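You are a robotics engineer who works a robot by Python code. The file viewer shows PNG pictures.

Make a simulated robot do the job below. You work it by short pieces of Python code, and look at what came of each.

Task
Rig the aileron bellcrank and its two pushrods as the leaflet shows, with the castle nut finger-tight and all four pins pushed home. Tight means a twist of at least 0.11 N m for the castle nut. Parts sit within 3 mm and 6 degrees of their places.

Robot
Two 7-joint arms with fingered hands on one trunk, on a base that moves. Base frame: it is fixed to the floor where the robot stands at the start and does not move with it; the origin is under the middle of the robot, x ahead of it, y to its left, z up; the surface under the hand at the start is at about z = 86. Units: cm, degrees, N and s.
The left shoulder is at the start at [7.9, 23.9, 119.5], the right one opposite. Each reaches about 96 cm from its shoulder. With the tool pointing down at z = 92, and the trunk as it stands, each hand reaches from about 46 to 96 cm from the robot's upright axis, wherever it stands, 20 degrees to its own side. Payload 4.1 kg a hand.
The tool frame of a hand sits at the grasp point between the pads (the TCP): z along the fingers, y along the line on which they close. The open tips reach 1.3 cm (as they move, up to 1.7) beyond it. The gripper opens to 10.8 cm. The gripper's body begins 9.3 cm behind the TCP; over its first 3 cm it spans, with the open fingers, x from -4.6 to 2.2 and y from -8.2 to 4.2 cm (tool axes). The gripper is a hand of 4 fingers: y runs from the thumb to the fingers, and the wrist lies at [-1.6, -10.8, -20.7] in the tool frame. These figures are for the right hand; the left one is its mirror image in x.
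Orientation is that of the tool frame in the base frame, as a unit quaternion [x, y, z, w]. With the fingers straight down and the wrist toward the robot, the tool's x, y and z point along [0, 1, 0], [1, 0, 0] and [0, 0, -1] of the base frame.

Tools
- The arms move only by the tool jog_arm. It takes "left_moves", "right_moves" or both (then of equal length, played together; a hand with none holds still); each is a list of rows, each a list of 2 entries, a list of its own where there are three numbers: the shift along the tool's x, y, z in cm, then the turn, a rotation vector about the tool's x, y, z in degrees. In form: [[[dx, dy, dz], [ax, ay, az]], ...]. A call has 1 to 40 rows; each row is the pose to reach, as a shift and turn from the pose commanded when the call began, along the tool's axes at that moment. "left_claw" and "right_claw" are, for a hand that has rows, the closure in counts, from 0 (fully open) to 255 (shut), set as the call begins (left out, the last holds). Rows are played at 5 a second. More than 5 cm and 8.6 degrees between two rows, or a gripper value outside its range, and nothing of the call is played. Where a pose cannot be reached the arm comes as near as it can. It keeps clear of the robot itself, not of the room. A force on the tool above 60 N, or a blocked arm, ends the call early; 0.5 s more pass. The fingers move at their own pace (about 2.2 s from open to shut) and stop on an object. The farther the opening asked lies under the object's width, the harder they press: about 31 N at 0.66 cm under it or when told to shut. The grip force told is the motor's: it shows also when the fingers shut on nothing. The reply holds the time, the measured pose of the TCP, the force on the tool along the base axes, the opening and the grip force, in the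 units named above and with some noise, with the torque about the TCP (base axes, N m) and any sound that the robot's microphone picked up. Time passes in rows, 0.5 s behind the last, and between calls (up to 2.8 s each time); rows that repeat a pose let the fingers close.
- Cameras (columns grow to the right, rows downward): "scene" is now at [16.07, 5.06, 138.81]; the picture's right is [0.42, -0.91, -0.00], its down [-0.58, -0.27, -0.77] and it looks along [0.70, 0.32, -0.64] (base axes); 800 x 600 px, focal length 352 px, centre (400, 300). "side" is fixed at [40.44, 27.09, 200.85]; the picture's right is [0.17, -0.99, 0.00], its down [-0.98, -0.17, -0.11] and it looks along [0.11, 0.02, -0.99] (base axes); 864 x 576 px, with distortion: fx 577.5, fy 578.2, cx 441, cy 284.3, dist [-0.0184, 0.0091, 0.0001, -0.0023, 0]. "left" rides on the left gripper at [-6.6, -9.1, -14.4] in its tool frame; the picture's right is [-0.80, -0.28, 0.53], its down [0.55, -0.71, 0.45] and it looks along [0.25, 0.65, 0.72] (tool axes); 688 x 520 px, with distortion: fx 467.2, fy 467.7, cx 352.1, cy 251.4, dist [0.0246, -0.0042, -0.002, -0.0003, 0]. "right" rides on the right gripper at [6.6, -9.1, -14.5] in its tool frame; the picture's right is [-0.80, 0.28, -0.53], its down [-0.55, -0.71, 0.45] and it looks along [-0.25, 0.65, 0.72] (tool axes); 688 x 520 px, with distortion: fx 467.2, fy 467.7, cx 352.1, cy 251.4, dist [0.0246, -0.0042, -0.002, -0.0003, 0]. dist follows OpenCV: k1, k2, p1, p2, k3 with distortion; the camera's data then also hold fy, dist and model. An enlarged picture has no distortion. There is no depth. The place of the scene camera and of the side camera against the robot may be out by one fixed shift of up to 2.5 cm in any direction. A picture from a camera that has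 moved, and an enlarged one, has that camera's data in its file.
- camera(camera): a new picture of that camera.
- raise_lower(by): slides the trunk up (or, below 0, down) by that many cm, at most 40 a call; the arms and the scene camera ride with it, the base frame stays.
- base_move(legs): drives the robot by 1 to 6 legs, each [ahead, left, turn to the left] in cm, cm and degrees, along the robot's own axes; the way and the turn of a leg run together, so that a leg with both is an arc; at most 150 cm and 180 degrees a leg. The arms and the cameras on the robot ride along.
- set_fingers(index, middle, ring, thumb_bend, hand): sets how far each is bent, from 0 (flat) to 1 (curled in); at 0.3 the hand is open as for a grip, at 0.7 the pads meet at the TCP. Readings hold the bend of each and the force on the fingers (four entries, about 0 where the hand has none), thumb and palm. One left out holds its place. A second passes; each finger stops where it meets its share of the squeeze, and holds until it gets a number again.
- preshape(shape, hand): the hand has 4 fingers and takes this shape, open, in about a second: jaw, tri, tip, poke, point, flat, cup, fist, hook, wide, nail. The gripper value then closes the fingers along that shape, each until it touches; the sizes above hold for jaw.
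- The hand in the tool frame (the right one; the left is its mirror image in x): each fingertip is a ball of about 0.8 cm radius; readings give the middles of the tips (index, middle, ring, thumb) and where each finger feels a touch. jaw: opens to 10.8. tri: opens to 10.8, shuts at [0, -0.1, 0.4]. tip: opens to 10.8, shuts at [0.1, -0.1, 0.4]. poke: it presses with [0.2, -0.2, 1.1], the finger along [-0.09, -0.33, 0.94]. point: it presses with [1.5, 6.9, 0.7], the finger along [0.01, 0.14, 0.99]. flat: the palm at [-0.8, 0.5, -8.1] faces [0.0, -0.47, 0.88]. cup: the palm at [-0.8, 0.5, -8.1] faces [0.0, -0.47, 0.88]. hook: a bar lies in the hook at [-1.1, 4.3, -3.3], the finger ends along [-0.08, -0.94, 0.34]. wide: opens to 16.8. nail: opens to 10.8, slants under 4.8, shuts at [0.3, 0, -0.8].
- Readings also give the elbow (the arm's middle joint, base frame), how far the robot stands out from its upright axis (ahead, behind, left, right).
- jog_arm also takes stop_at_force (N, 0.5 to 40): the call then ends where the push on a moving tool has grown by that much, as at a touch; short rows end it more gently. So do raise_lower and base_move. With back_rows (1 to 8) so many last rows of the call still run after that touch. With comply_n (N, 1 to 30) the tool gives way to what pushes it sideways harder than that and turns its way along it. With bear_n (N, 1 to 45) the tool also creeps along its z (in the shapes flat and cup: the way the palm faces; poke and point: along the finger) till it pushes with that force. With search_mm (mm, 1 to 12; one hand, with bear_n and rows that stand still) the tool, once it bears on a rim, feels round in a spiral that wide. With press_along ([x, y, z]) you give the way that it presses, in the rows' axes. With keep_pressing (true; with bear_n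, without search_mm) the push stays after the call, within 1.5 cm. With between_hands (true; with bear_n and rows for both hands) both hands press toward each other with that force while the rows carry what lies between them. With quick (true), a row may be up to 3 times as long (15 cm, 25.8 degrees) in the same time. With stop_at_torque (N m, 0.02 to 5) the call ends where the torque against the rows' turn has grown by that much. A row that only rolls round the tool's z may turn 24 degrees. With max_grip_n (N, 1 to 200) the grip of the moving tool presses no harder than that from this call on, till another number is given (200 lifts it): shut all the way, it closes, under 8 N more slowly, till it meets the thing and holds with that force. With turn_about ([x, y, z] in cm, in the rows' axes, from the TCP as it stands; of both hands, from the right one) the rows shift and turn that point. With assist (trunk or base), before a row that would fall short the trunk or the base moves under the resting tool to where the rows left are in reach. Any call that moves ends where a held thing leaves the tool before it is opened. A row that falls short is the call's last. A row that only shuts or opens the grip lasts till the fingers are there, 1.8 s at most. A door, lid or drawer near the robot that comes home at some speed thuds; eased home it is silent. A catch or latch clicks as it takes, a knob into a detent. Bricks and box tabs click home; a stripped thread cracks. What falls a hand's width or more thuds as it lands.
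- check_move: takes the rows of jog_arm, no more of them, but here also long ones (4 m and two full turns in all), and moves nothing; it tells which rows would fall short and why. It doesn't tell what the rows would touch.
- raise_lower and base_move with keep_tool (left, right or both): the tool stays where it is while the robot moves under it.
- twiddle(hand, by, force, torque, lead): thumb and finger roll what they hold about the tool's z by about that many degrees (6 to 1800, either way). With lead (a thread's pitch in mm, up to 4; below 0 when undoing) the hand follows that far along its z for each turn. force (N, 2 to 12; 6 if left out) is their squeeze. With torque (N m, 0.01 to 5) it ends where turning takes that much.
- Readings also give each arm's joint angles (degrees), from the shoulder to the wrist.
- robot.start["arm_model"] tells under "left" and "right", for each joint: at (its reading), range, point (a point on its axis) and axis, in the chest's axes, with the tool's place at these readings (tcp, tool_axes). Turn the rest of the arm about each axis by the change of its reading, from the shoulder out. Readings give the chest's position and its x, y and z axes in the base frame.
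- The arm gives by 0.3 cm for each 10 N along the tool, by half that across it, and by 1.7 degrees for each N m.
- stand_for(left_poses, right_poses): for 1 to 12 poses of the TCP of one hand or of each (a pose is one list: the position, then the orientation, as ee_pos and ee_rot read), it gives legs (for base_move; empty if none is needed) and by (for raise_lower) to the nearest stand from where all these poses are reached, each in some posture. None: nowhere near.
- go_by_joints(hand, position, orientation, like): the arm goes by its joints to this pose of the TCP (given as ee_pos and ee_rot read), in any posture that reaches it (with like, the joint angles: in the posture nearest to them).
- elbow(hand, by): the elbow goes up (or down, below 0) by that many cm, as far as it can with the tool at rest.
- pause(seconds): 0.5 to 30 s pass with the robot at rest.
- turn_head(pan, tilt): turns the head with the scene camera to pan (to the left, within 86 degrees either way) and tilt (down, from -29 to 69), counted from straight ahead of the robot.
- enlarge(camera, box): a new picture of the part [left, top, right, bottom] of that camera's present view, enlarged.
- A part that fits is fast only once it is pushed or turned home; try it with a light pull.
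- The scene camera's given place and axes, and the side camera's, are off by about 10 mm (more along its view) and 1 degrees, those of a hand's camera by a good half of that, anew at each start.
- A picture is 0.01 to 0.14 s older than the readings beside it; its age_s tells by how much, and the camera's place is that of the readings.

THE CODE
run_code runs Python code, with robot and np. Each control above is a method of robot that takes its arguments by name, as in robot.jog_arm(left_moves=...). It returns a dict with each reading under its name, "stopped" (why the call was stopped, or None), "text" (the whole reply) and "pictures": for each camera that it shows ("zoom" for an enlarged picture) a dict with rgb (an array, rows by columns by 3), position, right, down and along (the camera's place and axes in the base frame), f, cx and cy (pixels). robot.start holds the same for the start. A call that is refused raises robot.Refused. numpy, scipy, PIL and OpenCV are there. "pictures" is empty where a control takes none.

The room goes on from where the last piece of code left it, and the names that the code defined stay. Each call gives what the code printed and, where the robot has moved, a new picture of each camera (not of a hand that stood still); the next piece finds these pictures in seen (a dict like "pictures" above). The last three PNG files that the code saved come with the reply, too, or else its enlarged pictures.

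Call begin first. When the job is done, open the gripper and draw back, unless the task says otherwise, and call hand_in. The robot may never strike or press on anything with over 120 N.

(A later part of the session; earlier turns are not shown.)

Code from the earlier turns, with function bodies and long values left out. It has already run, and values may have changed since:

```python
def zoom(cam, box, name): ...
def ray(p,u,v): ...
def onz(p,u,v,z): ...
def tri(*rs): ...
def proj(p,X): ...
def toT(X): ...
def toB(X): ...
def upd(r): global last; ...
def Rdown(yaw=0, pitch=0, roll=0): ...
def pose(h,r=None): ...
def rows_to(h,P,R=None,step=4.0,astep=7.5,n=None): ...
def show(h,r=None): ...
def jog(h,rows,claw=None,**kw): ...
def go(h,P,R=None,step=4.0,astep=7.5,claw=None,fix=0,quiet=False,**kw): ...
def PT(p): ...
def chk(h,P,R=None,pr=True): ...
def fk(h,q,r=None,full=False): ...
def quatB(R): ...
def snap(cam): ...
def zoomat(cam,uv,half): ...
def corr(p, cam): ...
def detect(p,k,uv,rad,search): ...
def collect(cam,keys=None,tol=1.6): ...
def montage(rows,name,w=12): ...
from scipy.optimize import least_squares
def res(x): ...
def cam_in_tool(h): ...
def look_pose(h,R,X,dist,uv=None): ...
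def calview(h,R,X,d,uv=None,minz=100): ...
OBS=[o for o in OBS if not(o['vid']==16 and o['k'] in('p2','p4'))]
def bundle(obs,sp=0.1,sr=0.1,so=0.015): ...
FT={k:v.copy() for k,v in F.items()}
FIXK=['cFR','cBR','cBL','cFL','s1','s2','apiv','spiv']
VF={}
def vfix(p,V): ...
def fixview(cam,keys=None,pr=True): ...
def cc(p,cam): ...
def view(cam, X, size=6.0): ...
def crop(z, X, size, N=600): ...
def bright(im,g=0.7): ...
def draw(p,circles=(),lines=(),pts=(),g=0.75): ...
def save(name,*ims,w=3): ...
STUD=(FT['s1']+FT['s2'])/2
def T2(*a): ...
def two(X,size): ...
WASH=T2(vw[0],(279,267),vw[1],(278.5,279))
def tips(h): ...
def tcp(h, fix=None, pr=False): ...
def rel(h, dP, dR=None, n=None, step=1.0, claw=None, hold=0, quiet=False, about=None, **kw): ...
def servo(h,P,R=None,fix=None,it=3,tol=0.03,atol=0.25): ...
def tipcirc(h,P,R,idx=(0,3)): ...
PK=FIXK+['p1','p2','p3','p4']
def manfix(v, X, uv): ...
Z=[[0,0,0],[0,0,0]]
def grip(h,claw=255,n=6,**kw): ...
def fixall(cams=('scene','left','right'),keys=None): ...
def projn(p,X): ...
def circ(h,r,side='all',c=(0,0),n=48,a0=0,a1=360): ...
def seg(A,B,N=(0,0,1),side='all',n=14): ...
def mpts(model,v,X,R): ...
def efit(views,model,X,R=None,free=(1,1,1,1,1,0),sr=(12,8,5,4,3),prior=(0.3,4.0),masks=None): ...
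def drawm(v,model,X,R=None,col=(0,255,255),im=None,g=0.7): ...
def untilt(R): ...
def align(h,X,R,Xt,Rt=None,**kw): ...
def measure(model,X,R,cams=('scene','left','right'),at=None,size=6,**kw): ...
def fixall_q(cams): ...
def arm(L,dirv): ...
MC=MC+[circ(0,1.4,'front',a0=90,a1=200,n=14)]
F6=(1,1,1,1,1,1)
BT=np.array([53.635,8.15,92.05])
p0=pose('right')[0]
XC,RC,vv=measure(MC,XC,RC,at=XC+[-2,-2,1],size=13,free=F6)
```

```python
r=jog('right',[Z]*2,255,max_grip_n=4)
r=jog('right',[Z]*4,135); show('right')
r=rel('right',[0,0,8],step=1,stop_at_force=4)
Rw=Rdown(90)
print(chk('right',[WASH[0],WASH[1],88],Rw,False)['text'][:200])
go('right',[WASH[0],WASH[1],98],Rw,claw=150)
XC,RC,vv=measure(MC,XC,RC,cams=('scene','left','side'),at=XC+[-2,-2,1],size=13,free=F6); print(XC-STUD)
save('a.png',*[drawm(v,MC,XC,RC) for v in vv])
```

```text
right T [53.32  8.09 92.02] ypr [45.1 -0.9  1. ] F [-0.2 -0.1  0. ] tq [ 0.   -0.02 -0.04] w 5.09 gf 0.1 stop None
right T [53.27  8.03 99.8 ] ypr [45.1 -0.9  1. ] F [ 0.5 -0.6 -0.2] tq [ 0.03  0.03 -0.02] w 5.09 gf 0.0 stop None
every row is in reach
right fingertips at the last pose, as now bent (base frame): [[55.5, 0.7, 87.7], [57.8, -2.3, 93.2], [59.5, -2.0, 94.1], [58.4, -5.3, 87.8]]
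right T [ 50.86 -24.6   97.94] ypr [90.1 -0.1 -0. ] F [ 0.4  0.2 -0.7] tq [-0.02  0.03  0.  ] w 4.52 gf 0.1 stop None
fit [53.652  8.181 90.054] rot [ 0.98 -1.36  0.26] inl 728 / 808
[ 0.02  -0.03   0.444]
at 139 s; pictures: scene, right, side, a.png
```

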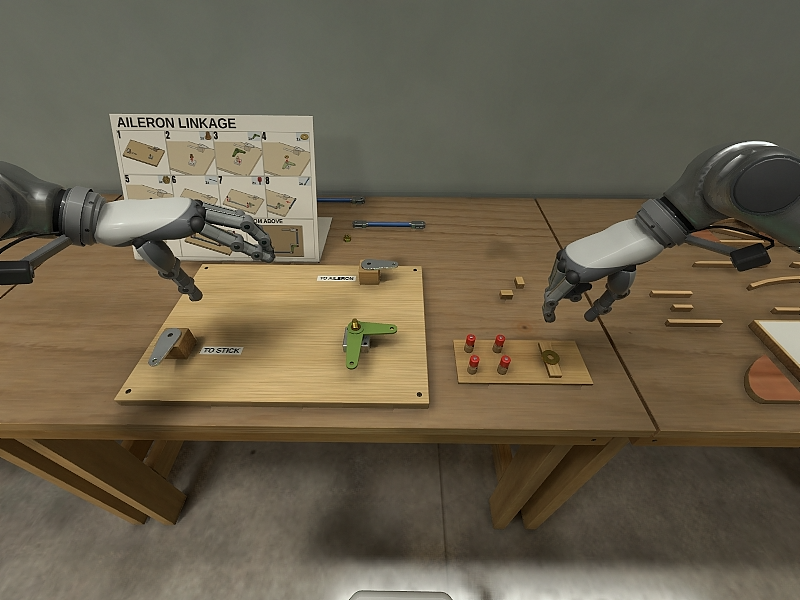

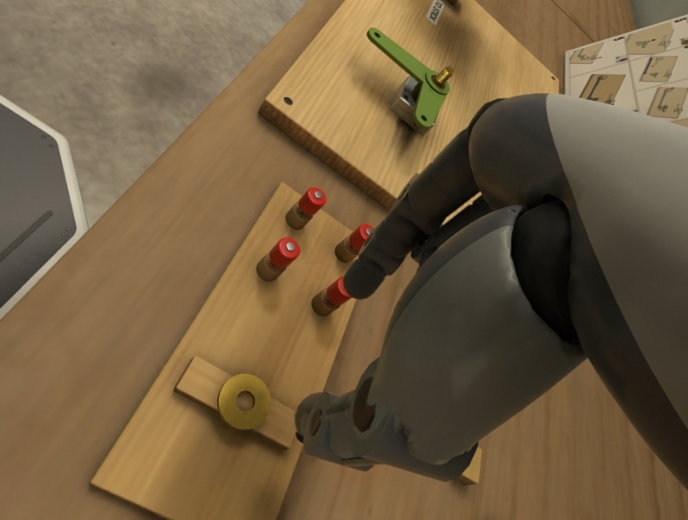

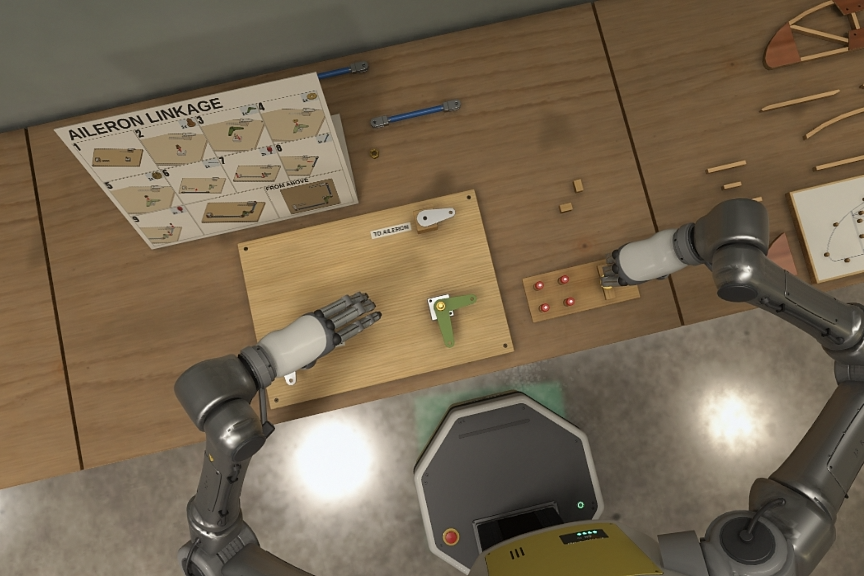

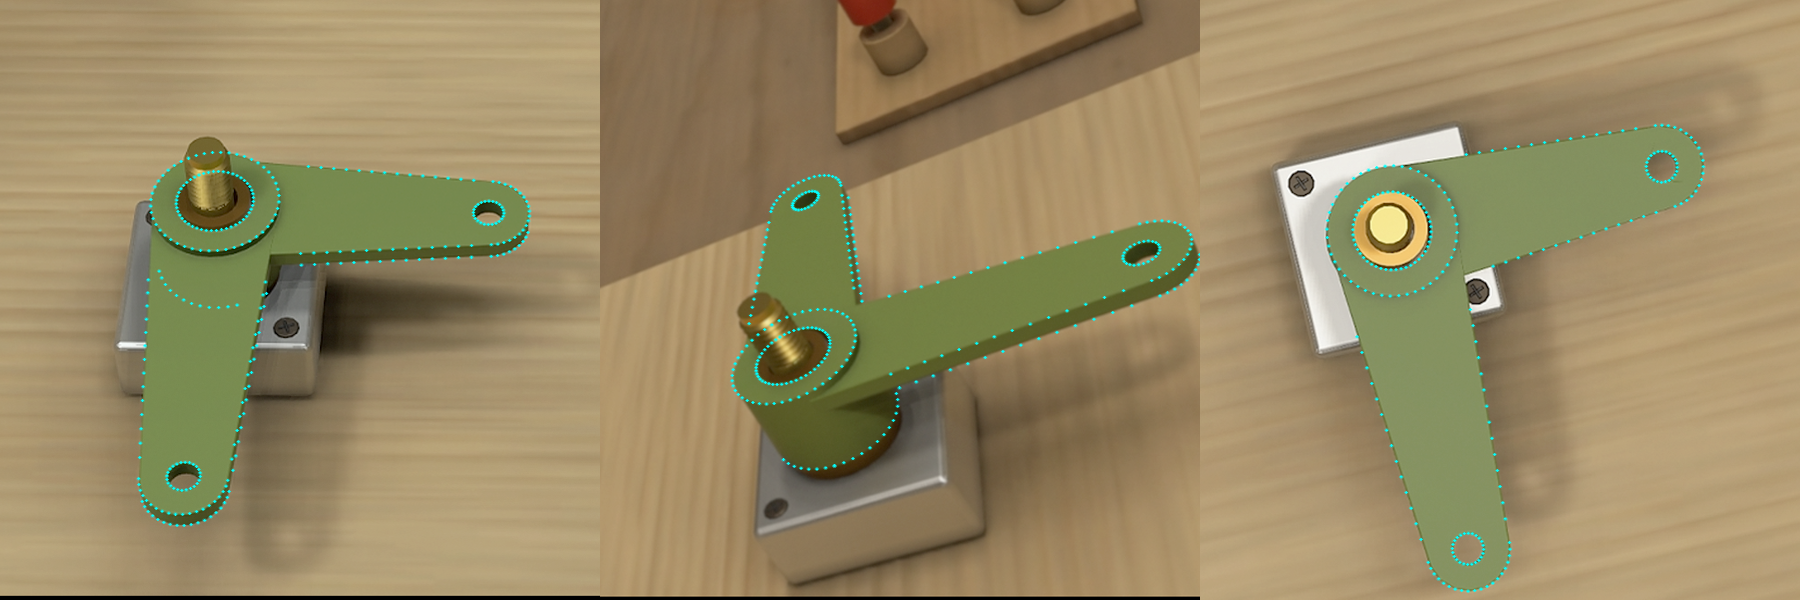

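```python
MW=[circ(0.25,1.45),circ(0.25,.525),circ(0,1.45,'front')]
go('right',[WASH[0],WASH[1],90.5],Rw,step=1.5)
fixview('scene',None,False); fixview('right',PK)
vv=[view(c,WASH,6) for c in ('scene','right')]
XW,RW=efit(vv,MW,WASH-[0,0,.25])
P,R=tcp('right'); print(P)
tg=np.r_[XW[:2]+0.05*Rw[:2,0]-0.05*Rw[:2,1],87.96]
rel('right',np.r_[(tg-P)[:2],-1],hold=1)
rel('right',[0,0,tg[2]-P[2]+1],step=0.3,stop_at_force=3,hold=1)
fixview('scene',None,False); fixview('right',PK)
P,R=tcp('right'); print(P,tg,tips('right'))
v2=[view(c,WASH,8) for c in ('scene','right','left')]
save('b.png',*[drawm(v,MW,XW,RW) for v in vv])
save('a.png',*[draw(v,tipcirc('right',P,R)+[(WASH,1.45)],pts=[P]) for v in v2])
```

```text
right T [ 51.4  -24.98  90.61] ypr [90.1 -0.2 -0. ] F [0.1 0.2 0.5] tq [0.   0.   0.01] w 4.52 gf 0.1 stop None
fix right ['cFR', 'p3', 'p4'] [ 0.083 -0.058  0.113] [0.099 0.015 0.015] maxres 0.009173900071345997
fit [ 51.133 -24.803  87.48 ] rot [ 0.16 -0.38 -0.  ] inl 230 / 240
[ 51.661 -25.099  90.675]
right T [ 50.85 -24.69  89.62] ypr [90.1 -0.2 -0. ] F [ 0.5 -0.2  0.4] tq [0.01 0.01 0.03] w 4.52 gf 0.1 stop None
right T [ 50.91 -24.71  87.92] ypr [90.1 -0.1 -0. ] F [ 0.1 -0.3  2.2] tq [-0.05  0.03  0.01] w 4.56 gf 0.1 stop None
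fix right ['s1', 'p3', 'p4'] [ 0.146 -0.158 -0.047] [ 0.208 -0.069  0.501] maxres 0.04469185170417411
[ 51.041 -24.893  87.895] [ 51.083 -24.853  87.96 ] [[ 0.08  2.99  0.39]
 [-0.9  -0.37 -5.03]
 [-2.75 -0.8  -6.01]
 [-0.29 -3.18  0.29]]
at 144 s; pictures: scene, right, side, b.png, a.png
```

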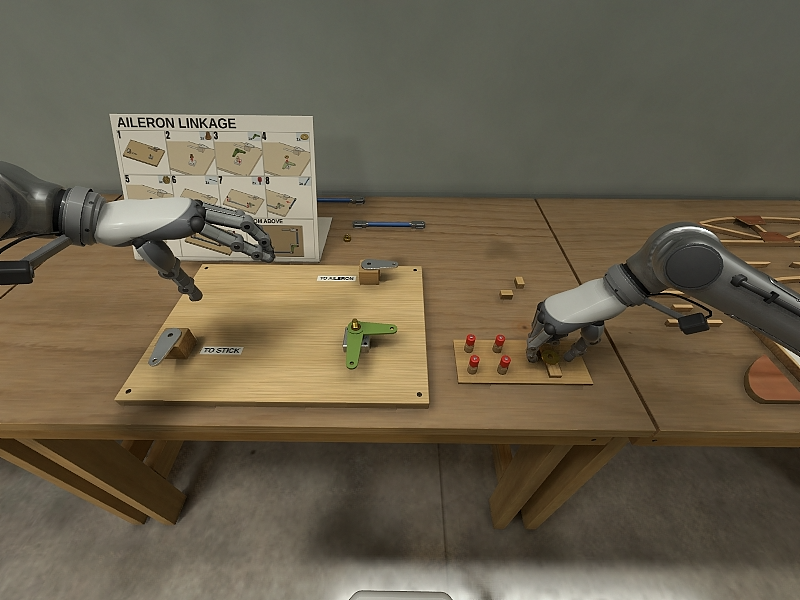

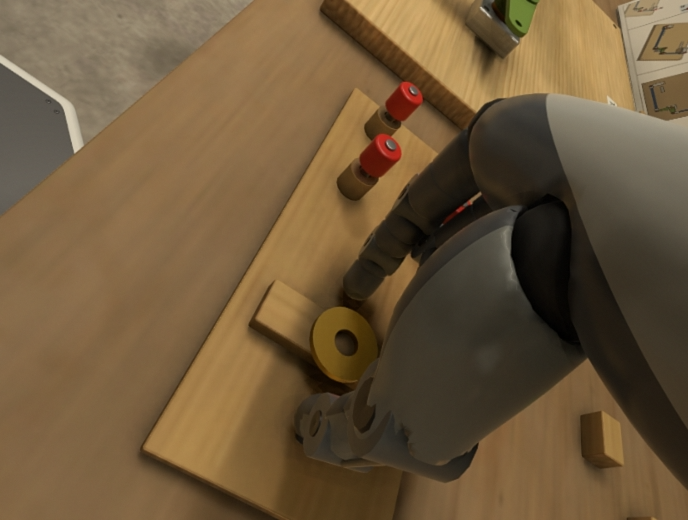

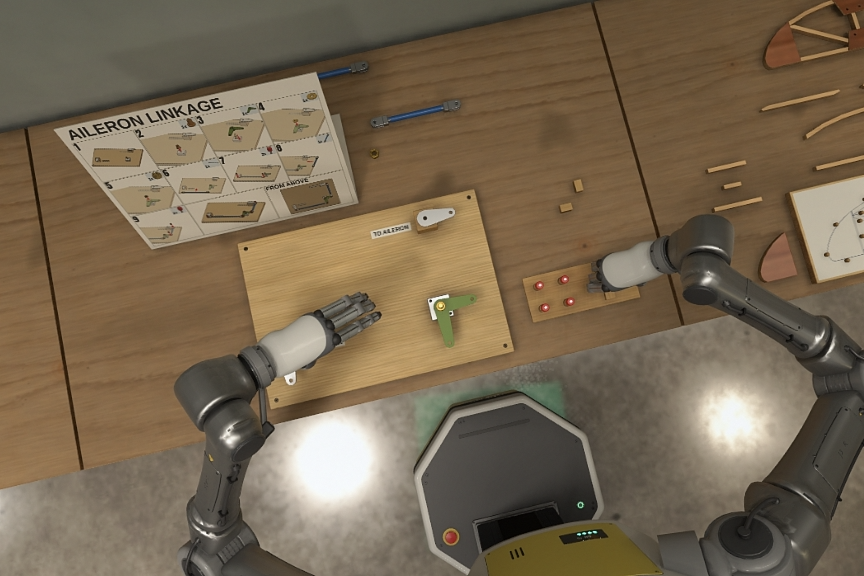

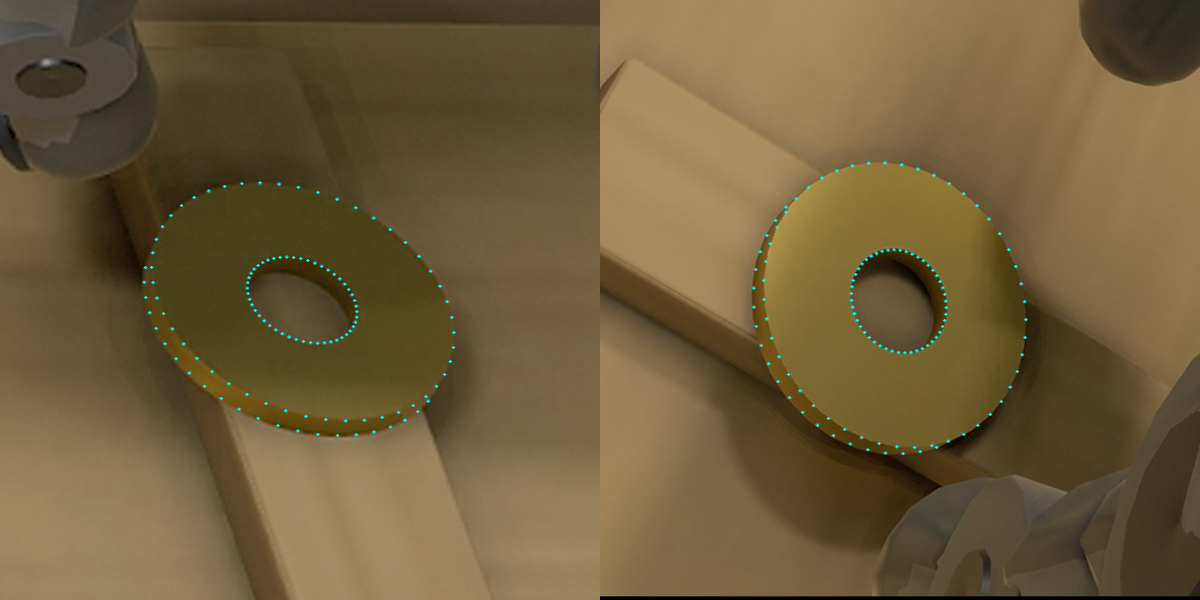

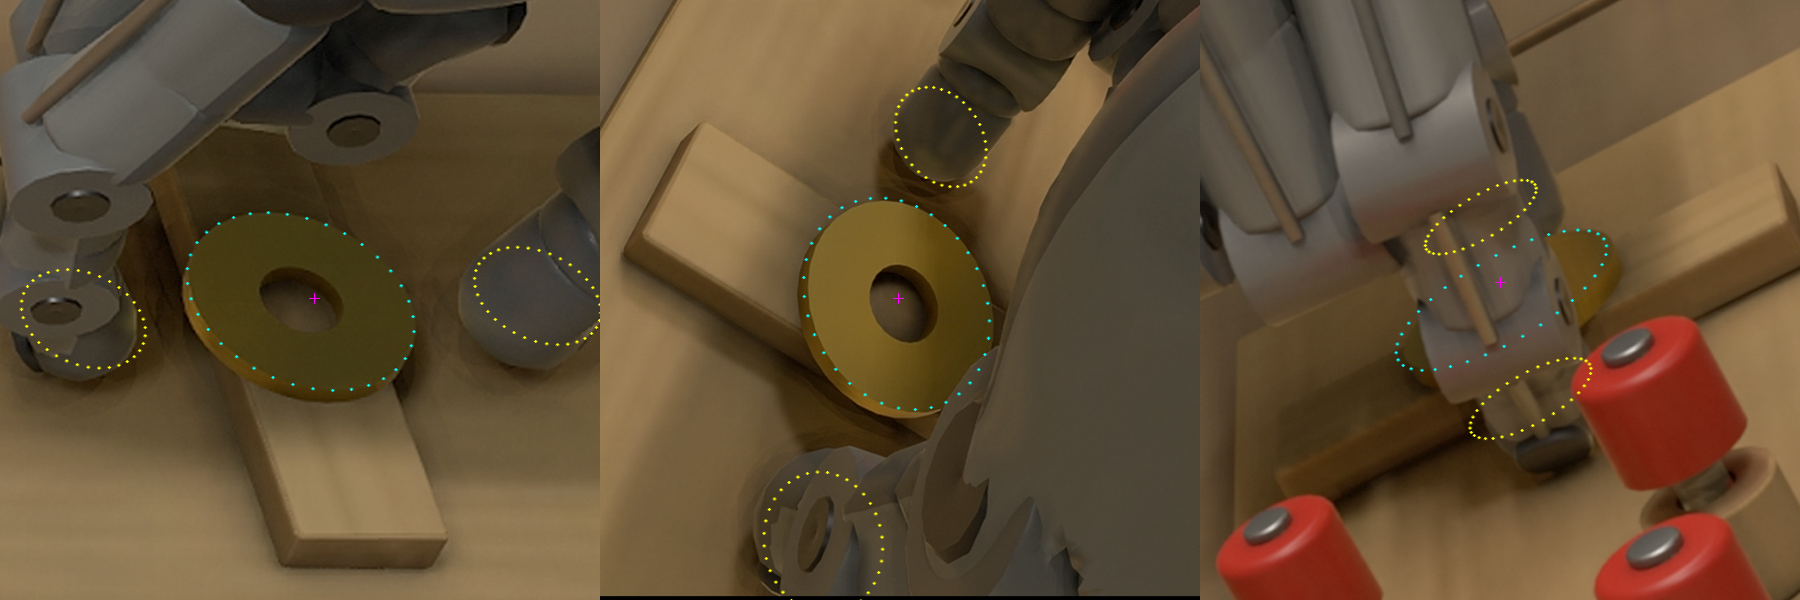

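```python
rel('right',[0.04,0,0.12],hold=2)
r=grip('right',255,8,max_grip_n=5)
XW,RW,vv=measure(MW,XW,RW,cams=('scene','right'),size=7)
r=rel('right',[0,0,1.5],step=0.5); print(r['right_finger forces'])
XW,RW,v2=measure(MW,XW+[0,0,1.5],RW,cams=('scene','right'),size=7,prior=(0.3,10))
save('a.png',*vv,*[drawm(v,MW,XW,RW) for v in v2],w=2)
```

```text
right T [ 50.76 -24.78  87.96] ypr [90.1 -0.2 -0. ] F [-0.3 -0.3  1. ] tq [-0.    0.02  0.01] w 4.18 gf 0.0 stop None
right T [ 50.77 -24.78  87.93] ypr [90.1 -0.2 -0. ] F [-0.   0.   0.9] tq [0.04 0.02 0.01] w 2.49 gf 3.1 stop None
   tips [[0.07, 1.84, 0.35], [-0.13, -2.14, 0.28]] [4.0, 0.1, 0.0, 0.0, 3.2, 0.0]
fit [ 51.045 -24.768  87.672] rot [-0.97  0.36  0.02] inl 150 / 194
right T [ 50.91 -24.78  89.5 ] ypr [90.1 -0.1 -0. ] F [ 0.5  0.3 -0.2] tq [ 0.01 -0.02  0.01] w 2.49 gf 3.6 stop None
[3.0, 0.0, 0.0, 0.0, 3.0, 0.0]
fit [ 51.126 -24.722  89.061] rot [-1.32  0.54  0.02] inl 124 / 161
at 148 s; pictures: scene, right, side, a.png
```

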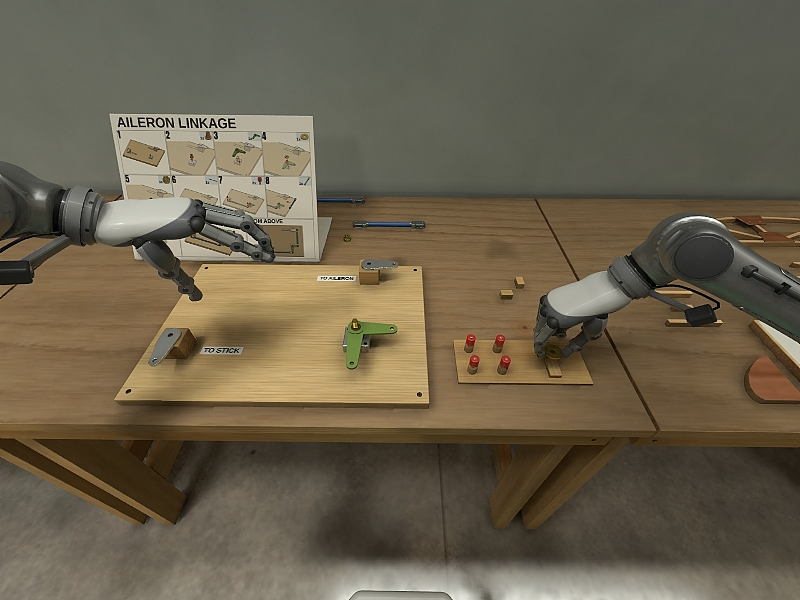

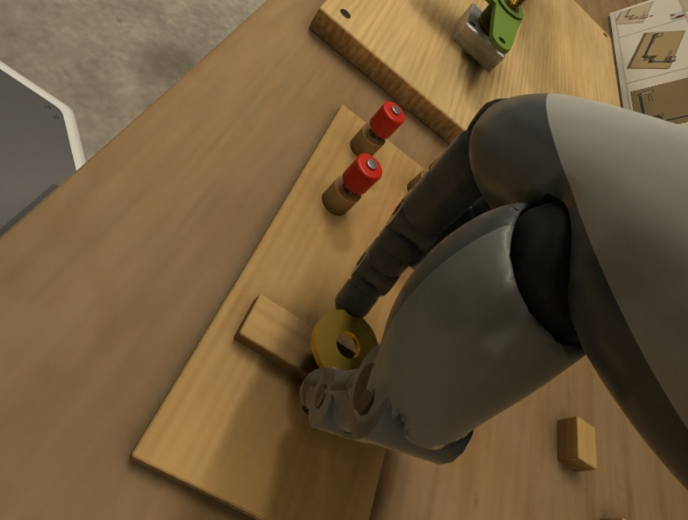

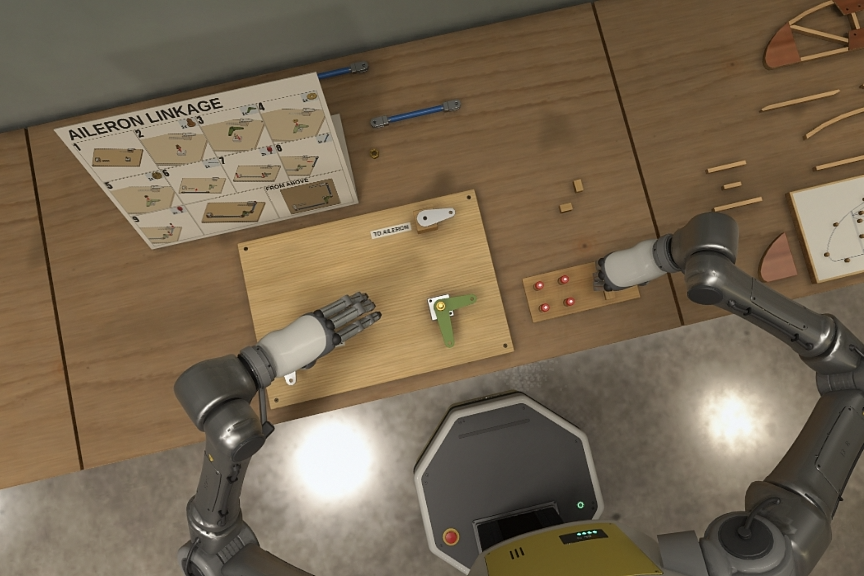

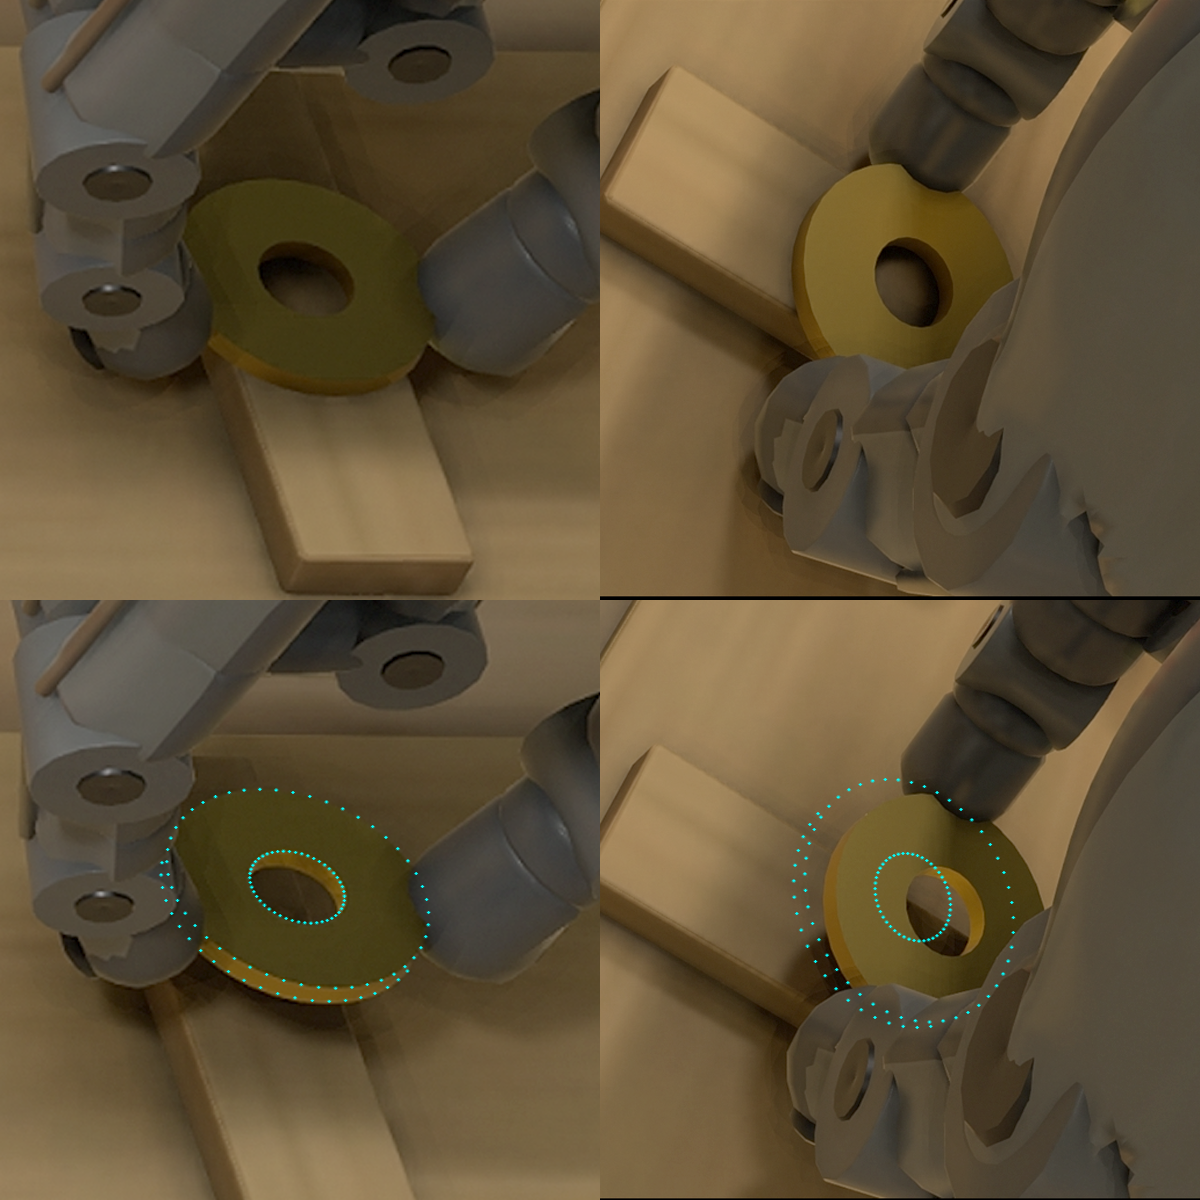

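```python
import itertools
def fixview(cam,keys=None,pr=True):
    n=len(OBS); tiles=collect(cam,keys or FIXK,tol=0.45); ob=OBS[n:]; del OBS[n:]
    ob=[o for o in ob if o['k'][0]=='p' or abs(o['rad']/(0.29 if o['k'] in('s1','s2') else 0.41)-1)<0.3]
    def solve(ob):
        ps=[corr(o['p'],cam) for o in ob]
        def res(V):
            out=[]
            for o,p0 in zip(ob,ps):
                p=vfix(p0,V); d=FT[o['k']]-p['position']; z=d@p['along']; w=0.03 if o['k'][0]=='p' else 0.012
                out+=[((o['uv'][0]-p['cx'])/p['f']*z-d@p['right'])/w,((o['uv'][1]-p['cy'])/p['f']*z-d@p['down'])/w]
            return np.r_[out,V[:3]/0.09,V[3:]/np.radians(0.08)]
        s=least_squares(res,np.zeros(6)); return s.x,2*s.cost
    best=None
    for drop in range(0,min(3,len(ob)+1)):
        for sub in itertools.combinations(ob,len(ob)-drop):
            x,c=solve(sub); c+=drop*14
            if best is None or c<best[0]: best=(c,x,sub)
        if best[0]<14*(drop+1): break
    c,x,sub=best
    VF[cam]=(x,snap(cam)['position']); NF[cam]=len(sub)
    if pr or c>30 or len(sub)<2: print('fix',cam,[o['k'] for o in sub],'of',len(ob),x[:3].round(3),np.degrees(x[3:]).round(3),'chi',round(c,1))
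    return x
NF={}
r=jog('right',[Z]*2,255,max_grip_n=6)
rel('right',[0,0,8],step=1.5)
Rw2=Rdown(72)
go('right',[STUD[0],STUD[1],97.5],Rw2,step=2.5)
go('right',[STUD[0],STUD[1],94.9],Rw2,step=0.7)
fixall()
P,R=tcp('right')
vv=[view(c,P-[0,0,.3],6) for c in ('scene','left','right')]
save('a.png',*[drawm(v,MW,P-[0,0,.4]) for v in vv]); print(P)
```

```text
right T [ 51.   -24.64  97.4 ] ypr [89.9 -0.2 -0.2] F [ 0.3 -0.3  0.7] tq [0.04 0.   0.02] w 2.49 gf 3.3 stop None
right T [52.19 -8.16 97.69] ypr [81.2  0.4 -0.3] F [-0.6 -0.6 -0.1] tq [ 0.01 -0.02  0.02] w 1.13 gf 0.1 stop stopped in row 9 (right hand): the held thing left the tool; the commanded pose is now the measured one
right T [53.66  8.14 94.89] ypr [72.1 -0.   0.2] F [0.1 0.3 1.2] tq [-0.01 -0.03  0.  ] w 0.0 gf 6.3 stop None
fix scene ['cFR', 's2', 'spiv'] of 3 [-0.007 -0.002  0.009] [ 0.012 -0.003  0.01 ] chi 0.8
fix left ['cFR', 'cBR', 's1'] of 3 [-0.005  0.015 -0.1  ] [0.009 0.011 0.095] chi 3.5
fix right ['cBL', 's2', 'apiv'] of 3 [-0.134 -0.143 -0.005] [-0.058  0.009 -0.022] chi 5.6
[53.779  8.063 94.786]
at 158 s; pictures: scene, right, side, a.png
```

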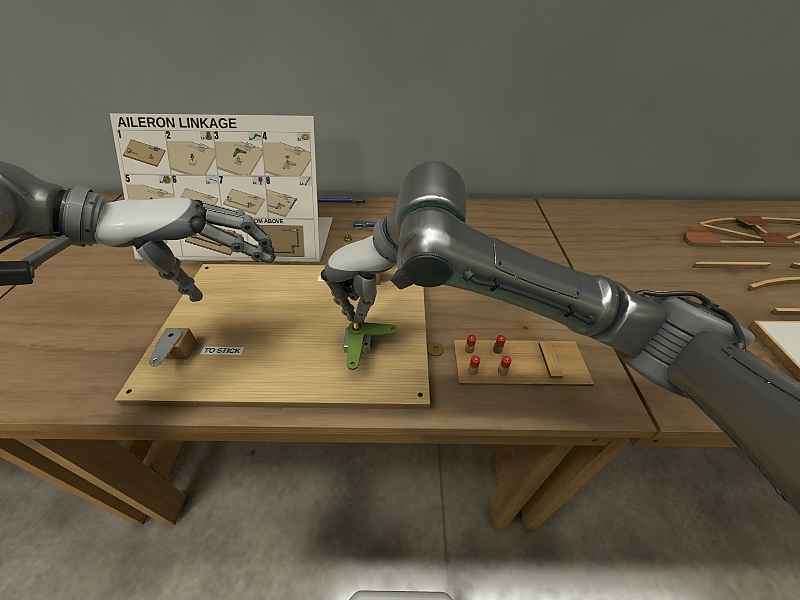

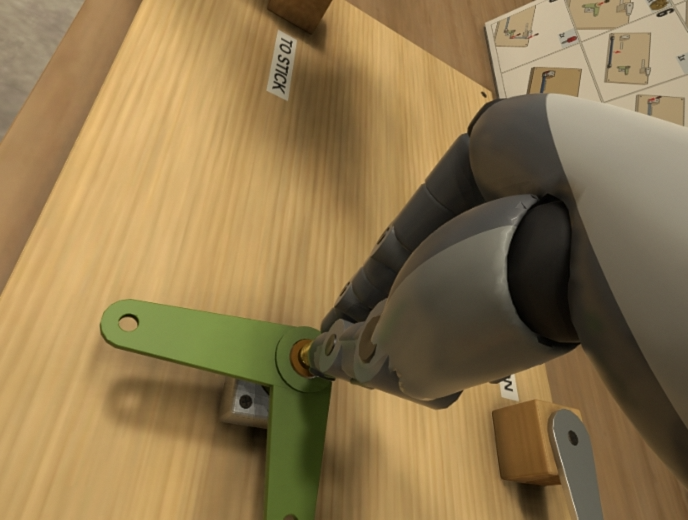

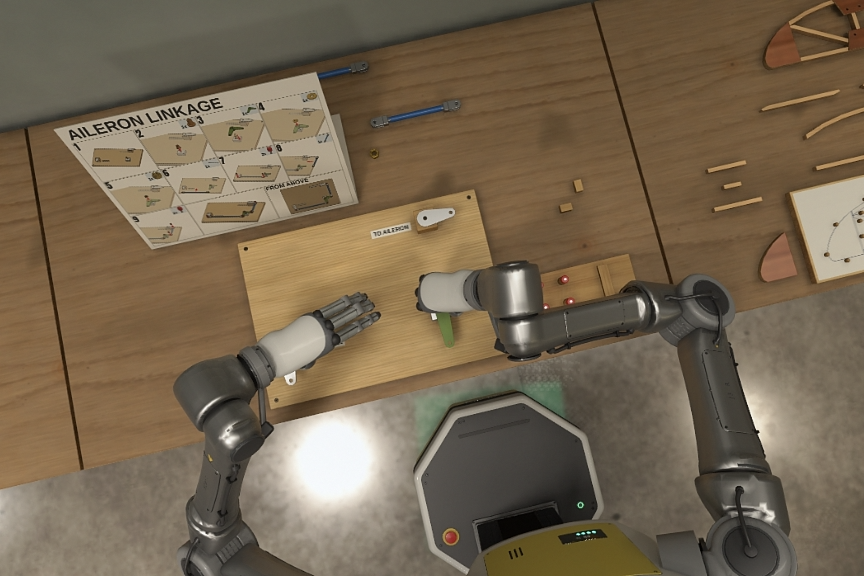

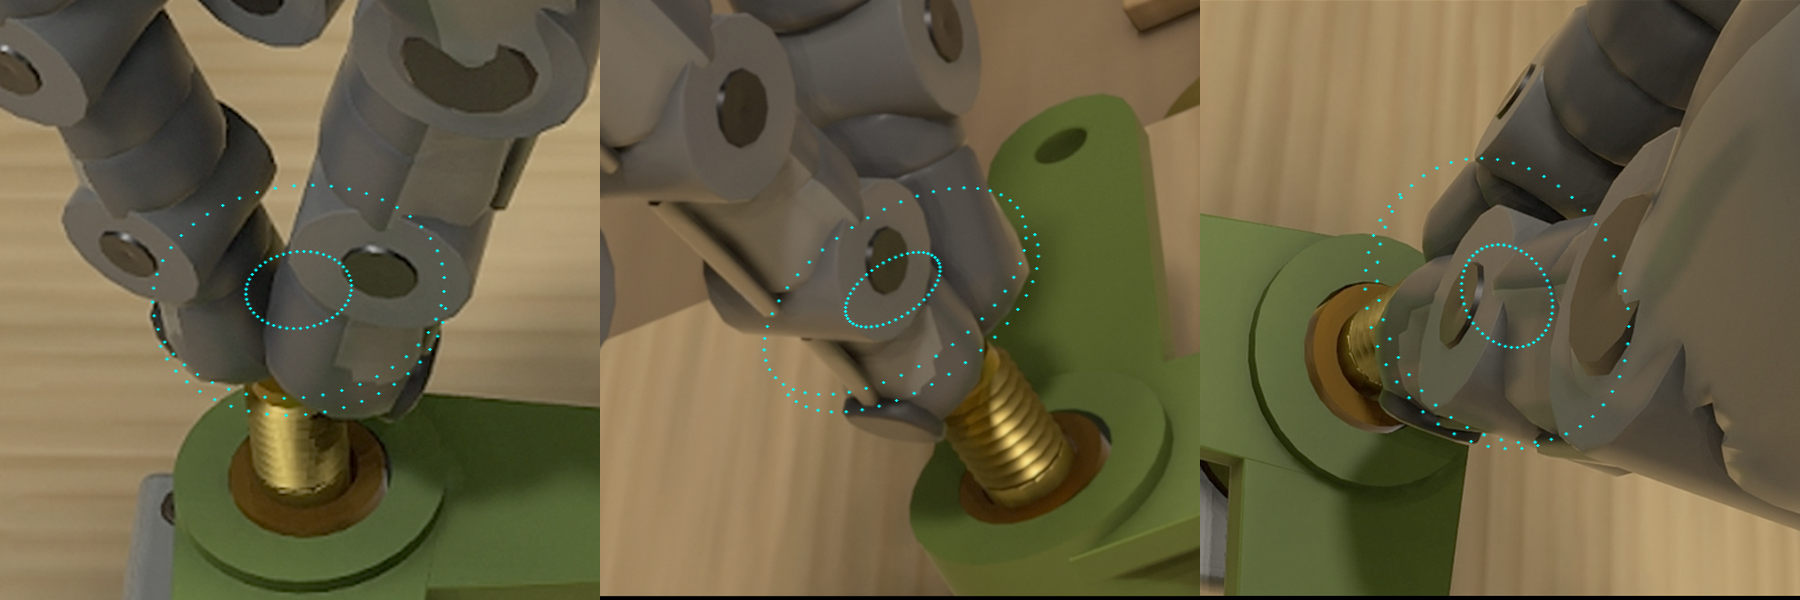

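```python
class Stop(Exception): pass
def jog(h,rows,claw=None,ok=False,**kw):
    a={h+'_moves':rows}
    if claw is not None: a[h+'_claw']=int(claw)
    r=upd(robot.jog_arm(**a,**kw))
    for k in r:
        if 'sound' in k or 'heard' in k: print('SOUND',k,r[k])
    if r['stopped'] and not ok and ('left the tool' in r['stopped'] or not('stop_at_force' in kw or 'stop_at_torque' in kw or 'bear_n' in kw)):
        show(h); raise Stop(r['stopped'])
    return r
rel('right',[0,0,7],step=1.5)
go('right',[52,-25,104],Rdown(60),claw=150)
fixview('scene'); fixview('right',PK)
vv=[view(c,[53,-6,86.2],10) for c in ('scene','side','right')]
save('a.png',*vv)
XC,RC,v2=measure(MC,XC,RC,cams=('scene','left','side'),at=XC+[-2,-2,1],size=13,free=F6); print(XC-STUD)
```

```text
right T [ 53.71   8.22 101.76] ypr [72.1  0.1  0.2] F [ 0.6 -0.1  0.1] tq [ 0.   -0.02 -0.02] w 0.0 gf 6.0 stop None
right T [ 52.02 -24.97 104.22] ypr [59.9 -0.  -0.5] F [-0.8 -0.1 -0.3] tq [-0.06 -0.01 -0.01] w 4.49 gf 0.1 stop None
fix scene ['cFR', 'cBR', 'cBL', 's2', 'spiv'] of 5 [-0.077 -0.059  0.038] [ 0.024 -0.018  0.007] chi 1.9
fix right ['cFR', 's2', 'apiv', 'p1', 'p2', 'p3', 'p4'] of 7 [-0.021 -0.003  0.09 ] [ 0.085 -0.085  0.15 ] chi 8.7
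fit [53.652  8.179 90.055] rot [ 0.94 -1.34  0.26] inl 739 / 808
[ 0.02  -0.033  0.445]
at 162 s; pictures: scene, right, side, a.png
```

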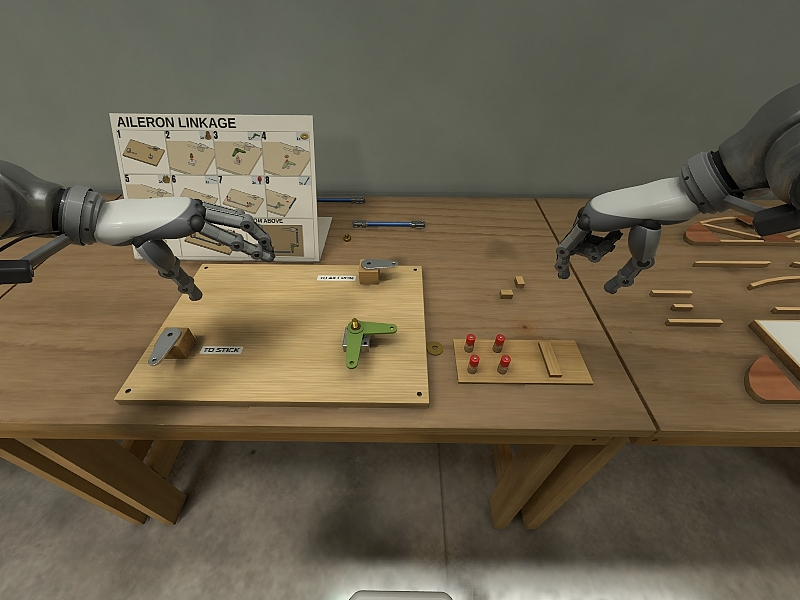

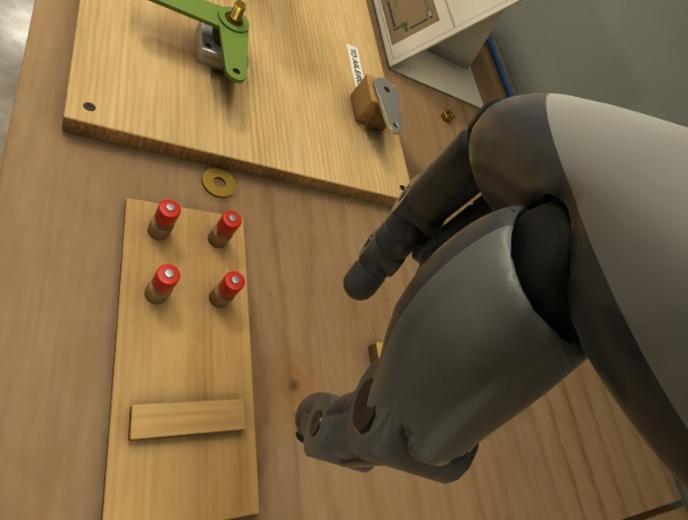

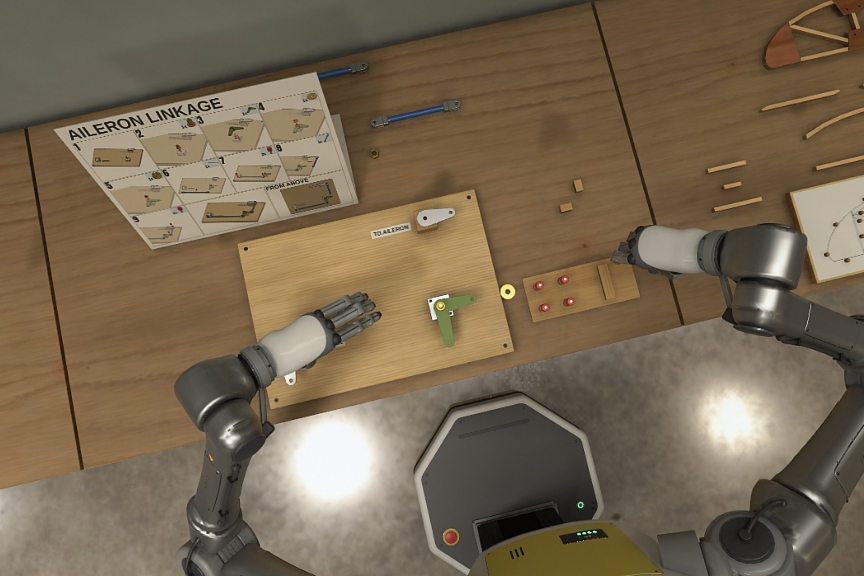

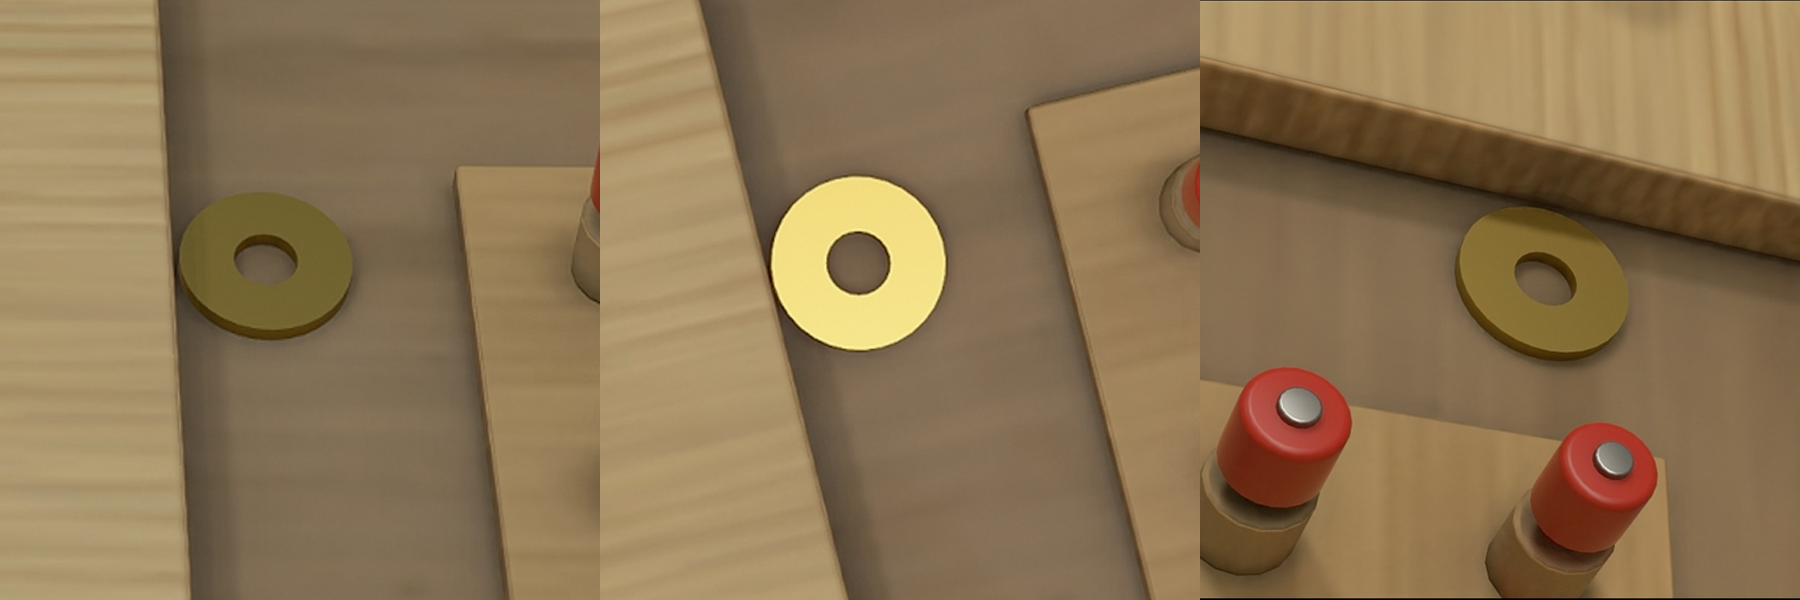

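```python
W2=T2(vv[0],(266,258),vv[1],(259,263),vv[2],(345,278))
XW,RW=efit(vv,MW,W2-[0,0,.25])
print(onz(vv[1],170,270,87.75),onz(vv[1],470,270,86.65))
r=upd(robot.preshape(shape='nail',hand='right')); print(r['right_bend'],tips('right').tolist())
Rn=Rdown(90)
go('right',[55,-10,102],Rn)
ims=[]
for cl in (140,160,175,190,205,220,235):
    r=jog('right',[Z]*3,cl); print(cl,r['right_grip_width'],tips('right').tolist())
    if cl in (160,190,220):
        P,R=tcp('right'); v=view('scene',P-[0,0,0],8); ims.append(draw(v,tipcirc('right',P,R),pts=[P]))
save('a.png',*ims)
```

```text
[53.738 -5.468 86.35 ] [0.012 0.006 0.016]
fit [53.749 -5.464 86.059] rot [ 0.02 -0.08 -0.  ] inl 354 / 355
[53.879 -3.821 87.75 ] [52.807 -8.807 86.65 ]
[0.3, 0.93, 0.95, 0.31] [[0.02, 6.07, 0.31], [-0.92, -0.39, -5.08], [-2.72, -0.82, -6.0], [-0.72, -6.03, 0.21]]
right T [ 54.96  -9.87 101.86] ypr [89.9  0.2  0.4] F [ 0.2  0.2 -0.1] tq [-0.04 -0.01  0.01] w 10.37 gf 0.0 stop None
140 4.91 [[-0.03, 3.3, -0.7], [-0.97, -0.41, -5.08], [-2.72, -0.82, -6.0], [-0.19, -3.33, -0.91]]
160 4.11 [[0.13, 2.83, -0.81], [-0.97, -0.41, -5.08], [-2.72, -0.82, -6.0], [-0.09, -2.81, -0.91]]
175 3.38 [[0.11, 2.35, -0.78], [-0.87, -0.35, -5.1], [-2.72, -0.82, -6.0], [-0.11, -2.49, -0.92]]
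190 2.77 [[0.06, 2.22, -0.74], [-0.95, -0.38, -5.13], [-2.72, -0.82, -6.0], [-0.06, -2.2, -0.96]]
205 2.2 [[0.22, 1.95, -0.86], [-0.84, -0.43, -5.1], [-2.72, -0.82, -6.0], [0.01, -1.9, -0.91]]
220 1.42 [[0.14, 1.48, -0.73], [-0.94, -0.51, -5.18], [-2.72, -0.82, -6.0], [0.06, -1.66, -0.91]]
235 0.94 [[0.34, 1.24, -0.71], [-0.93, -0.41, -5.11], [-2.73, -0.65, -5.94], [0.18, -1.24, -0.89]]
at 175 s; pictures: scene, right, side, a.png
```

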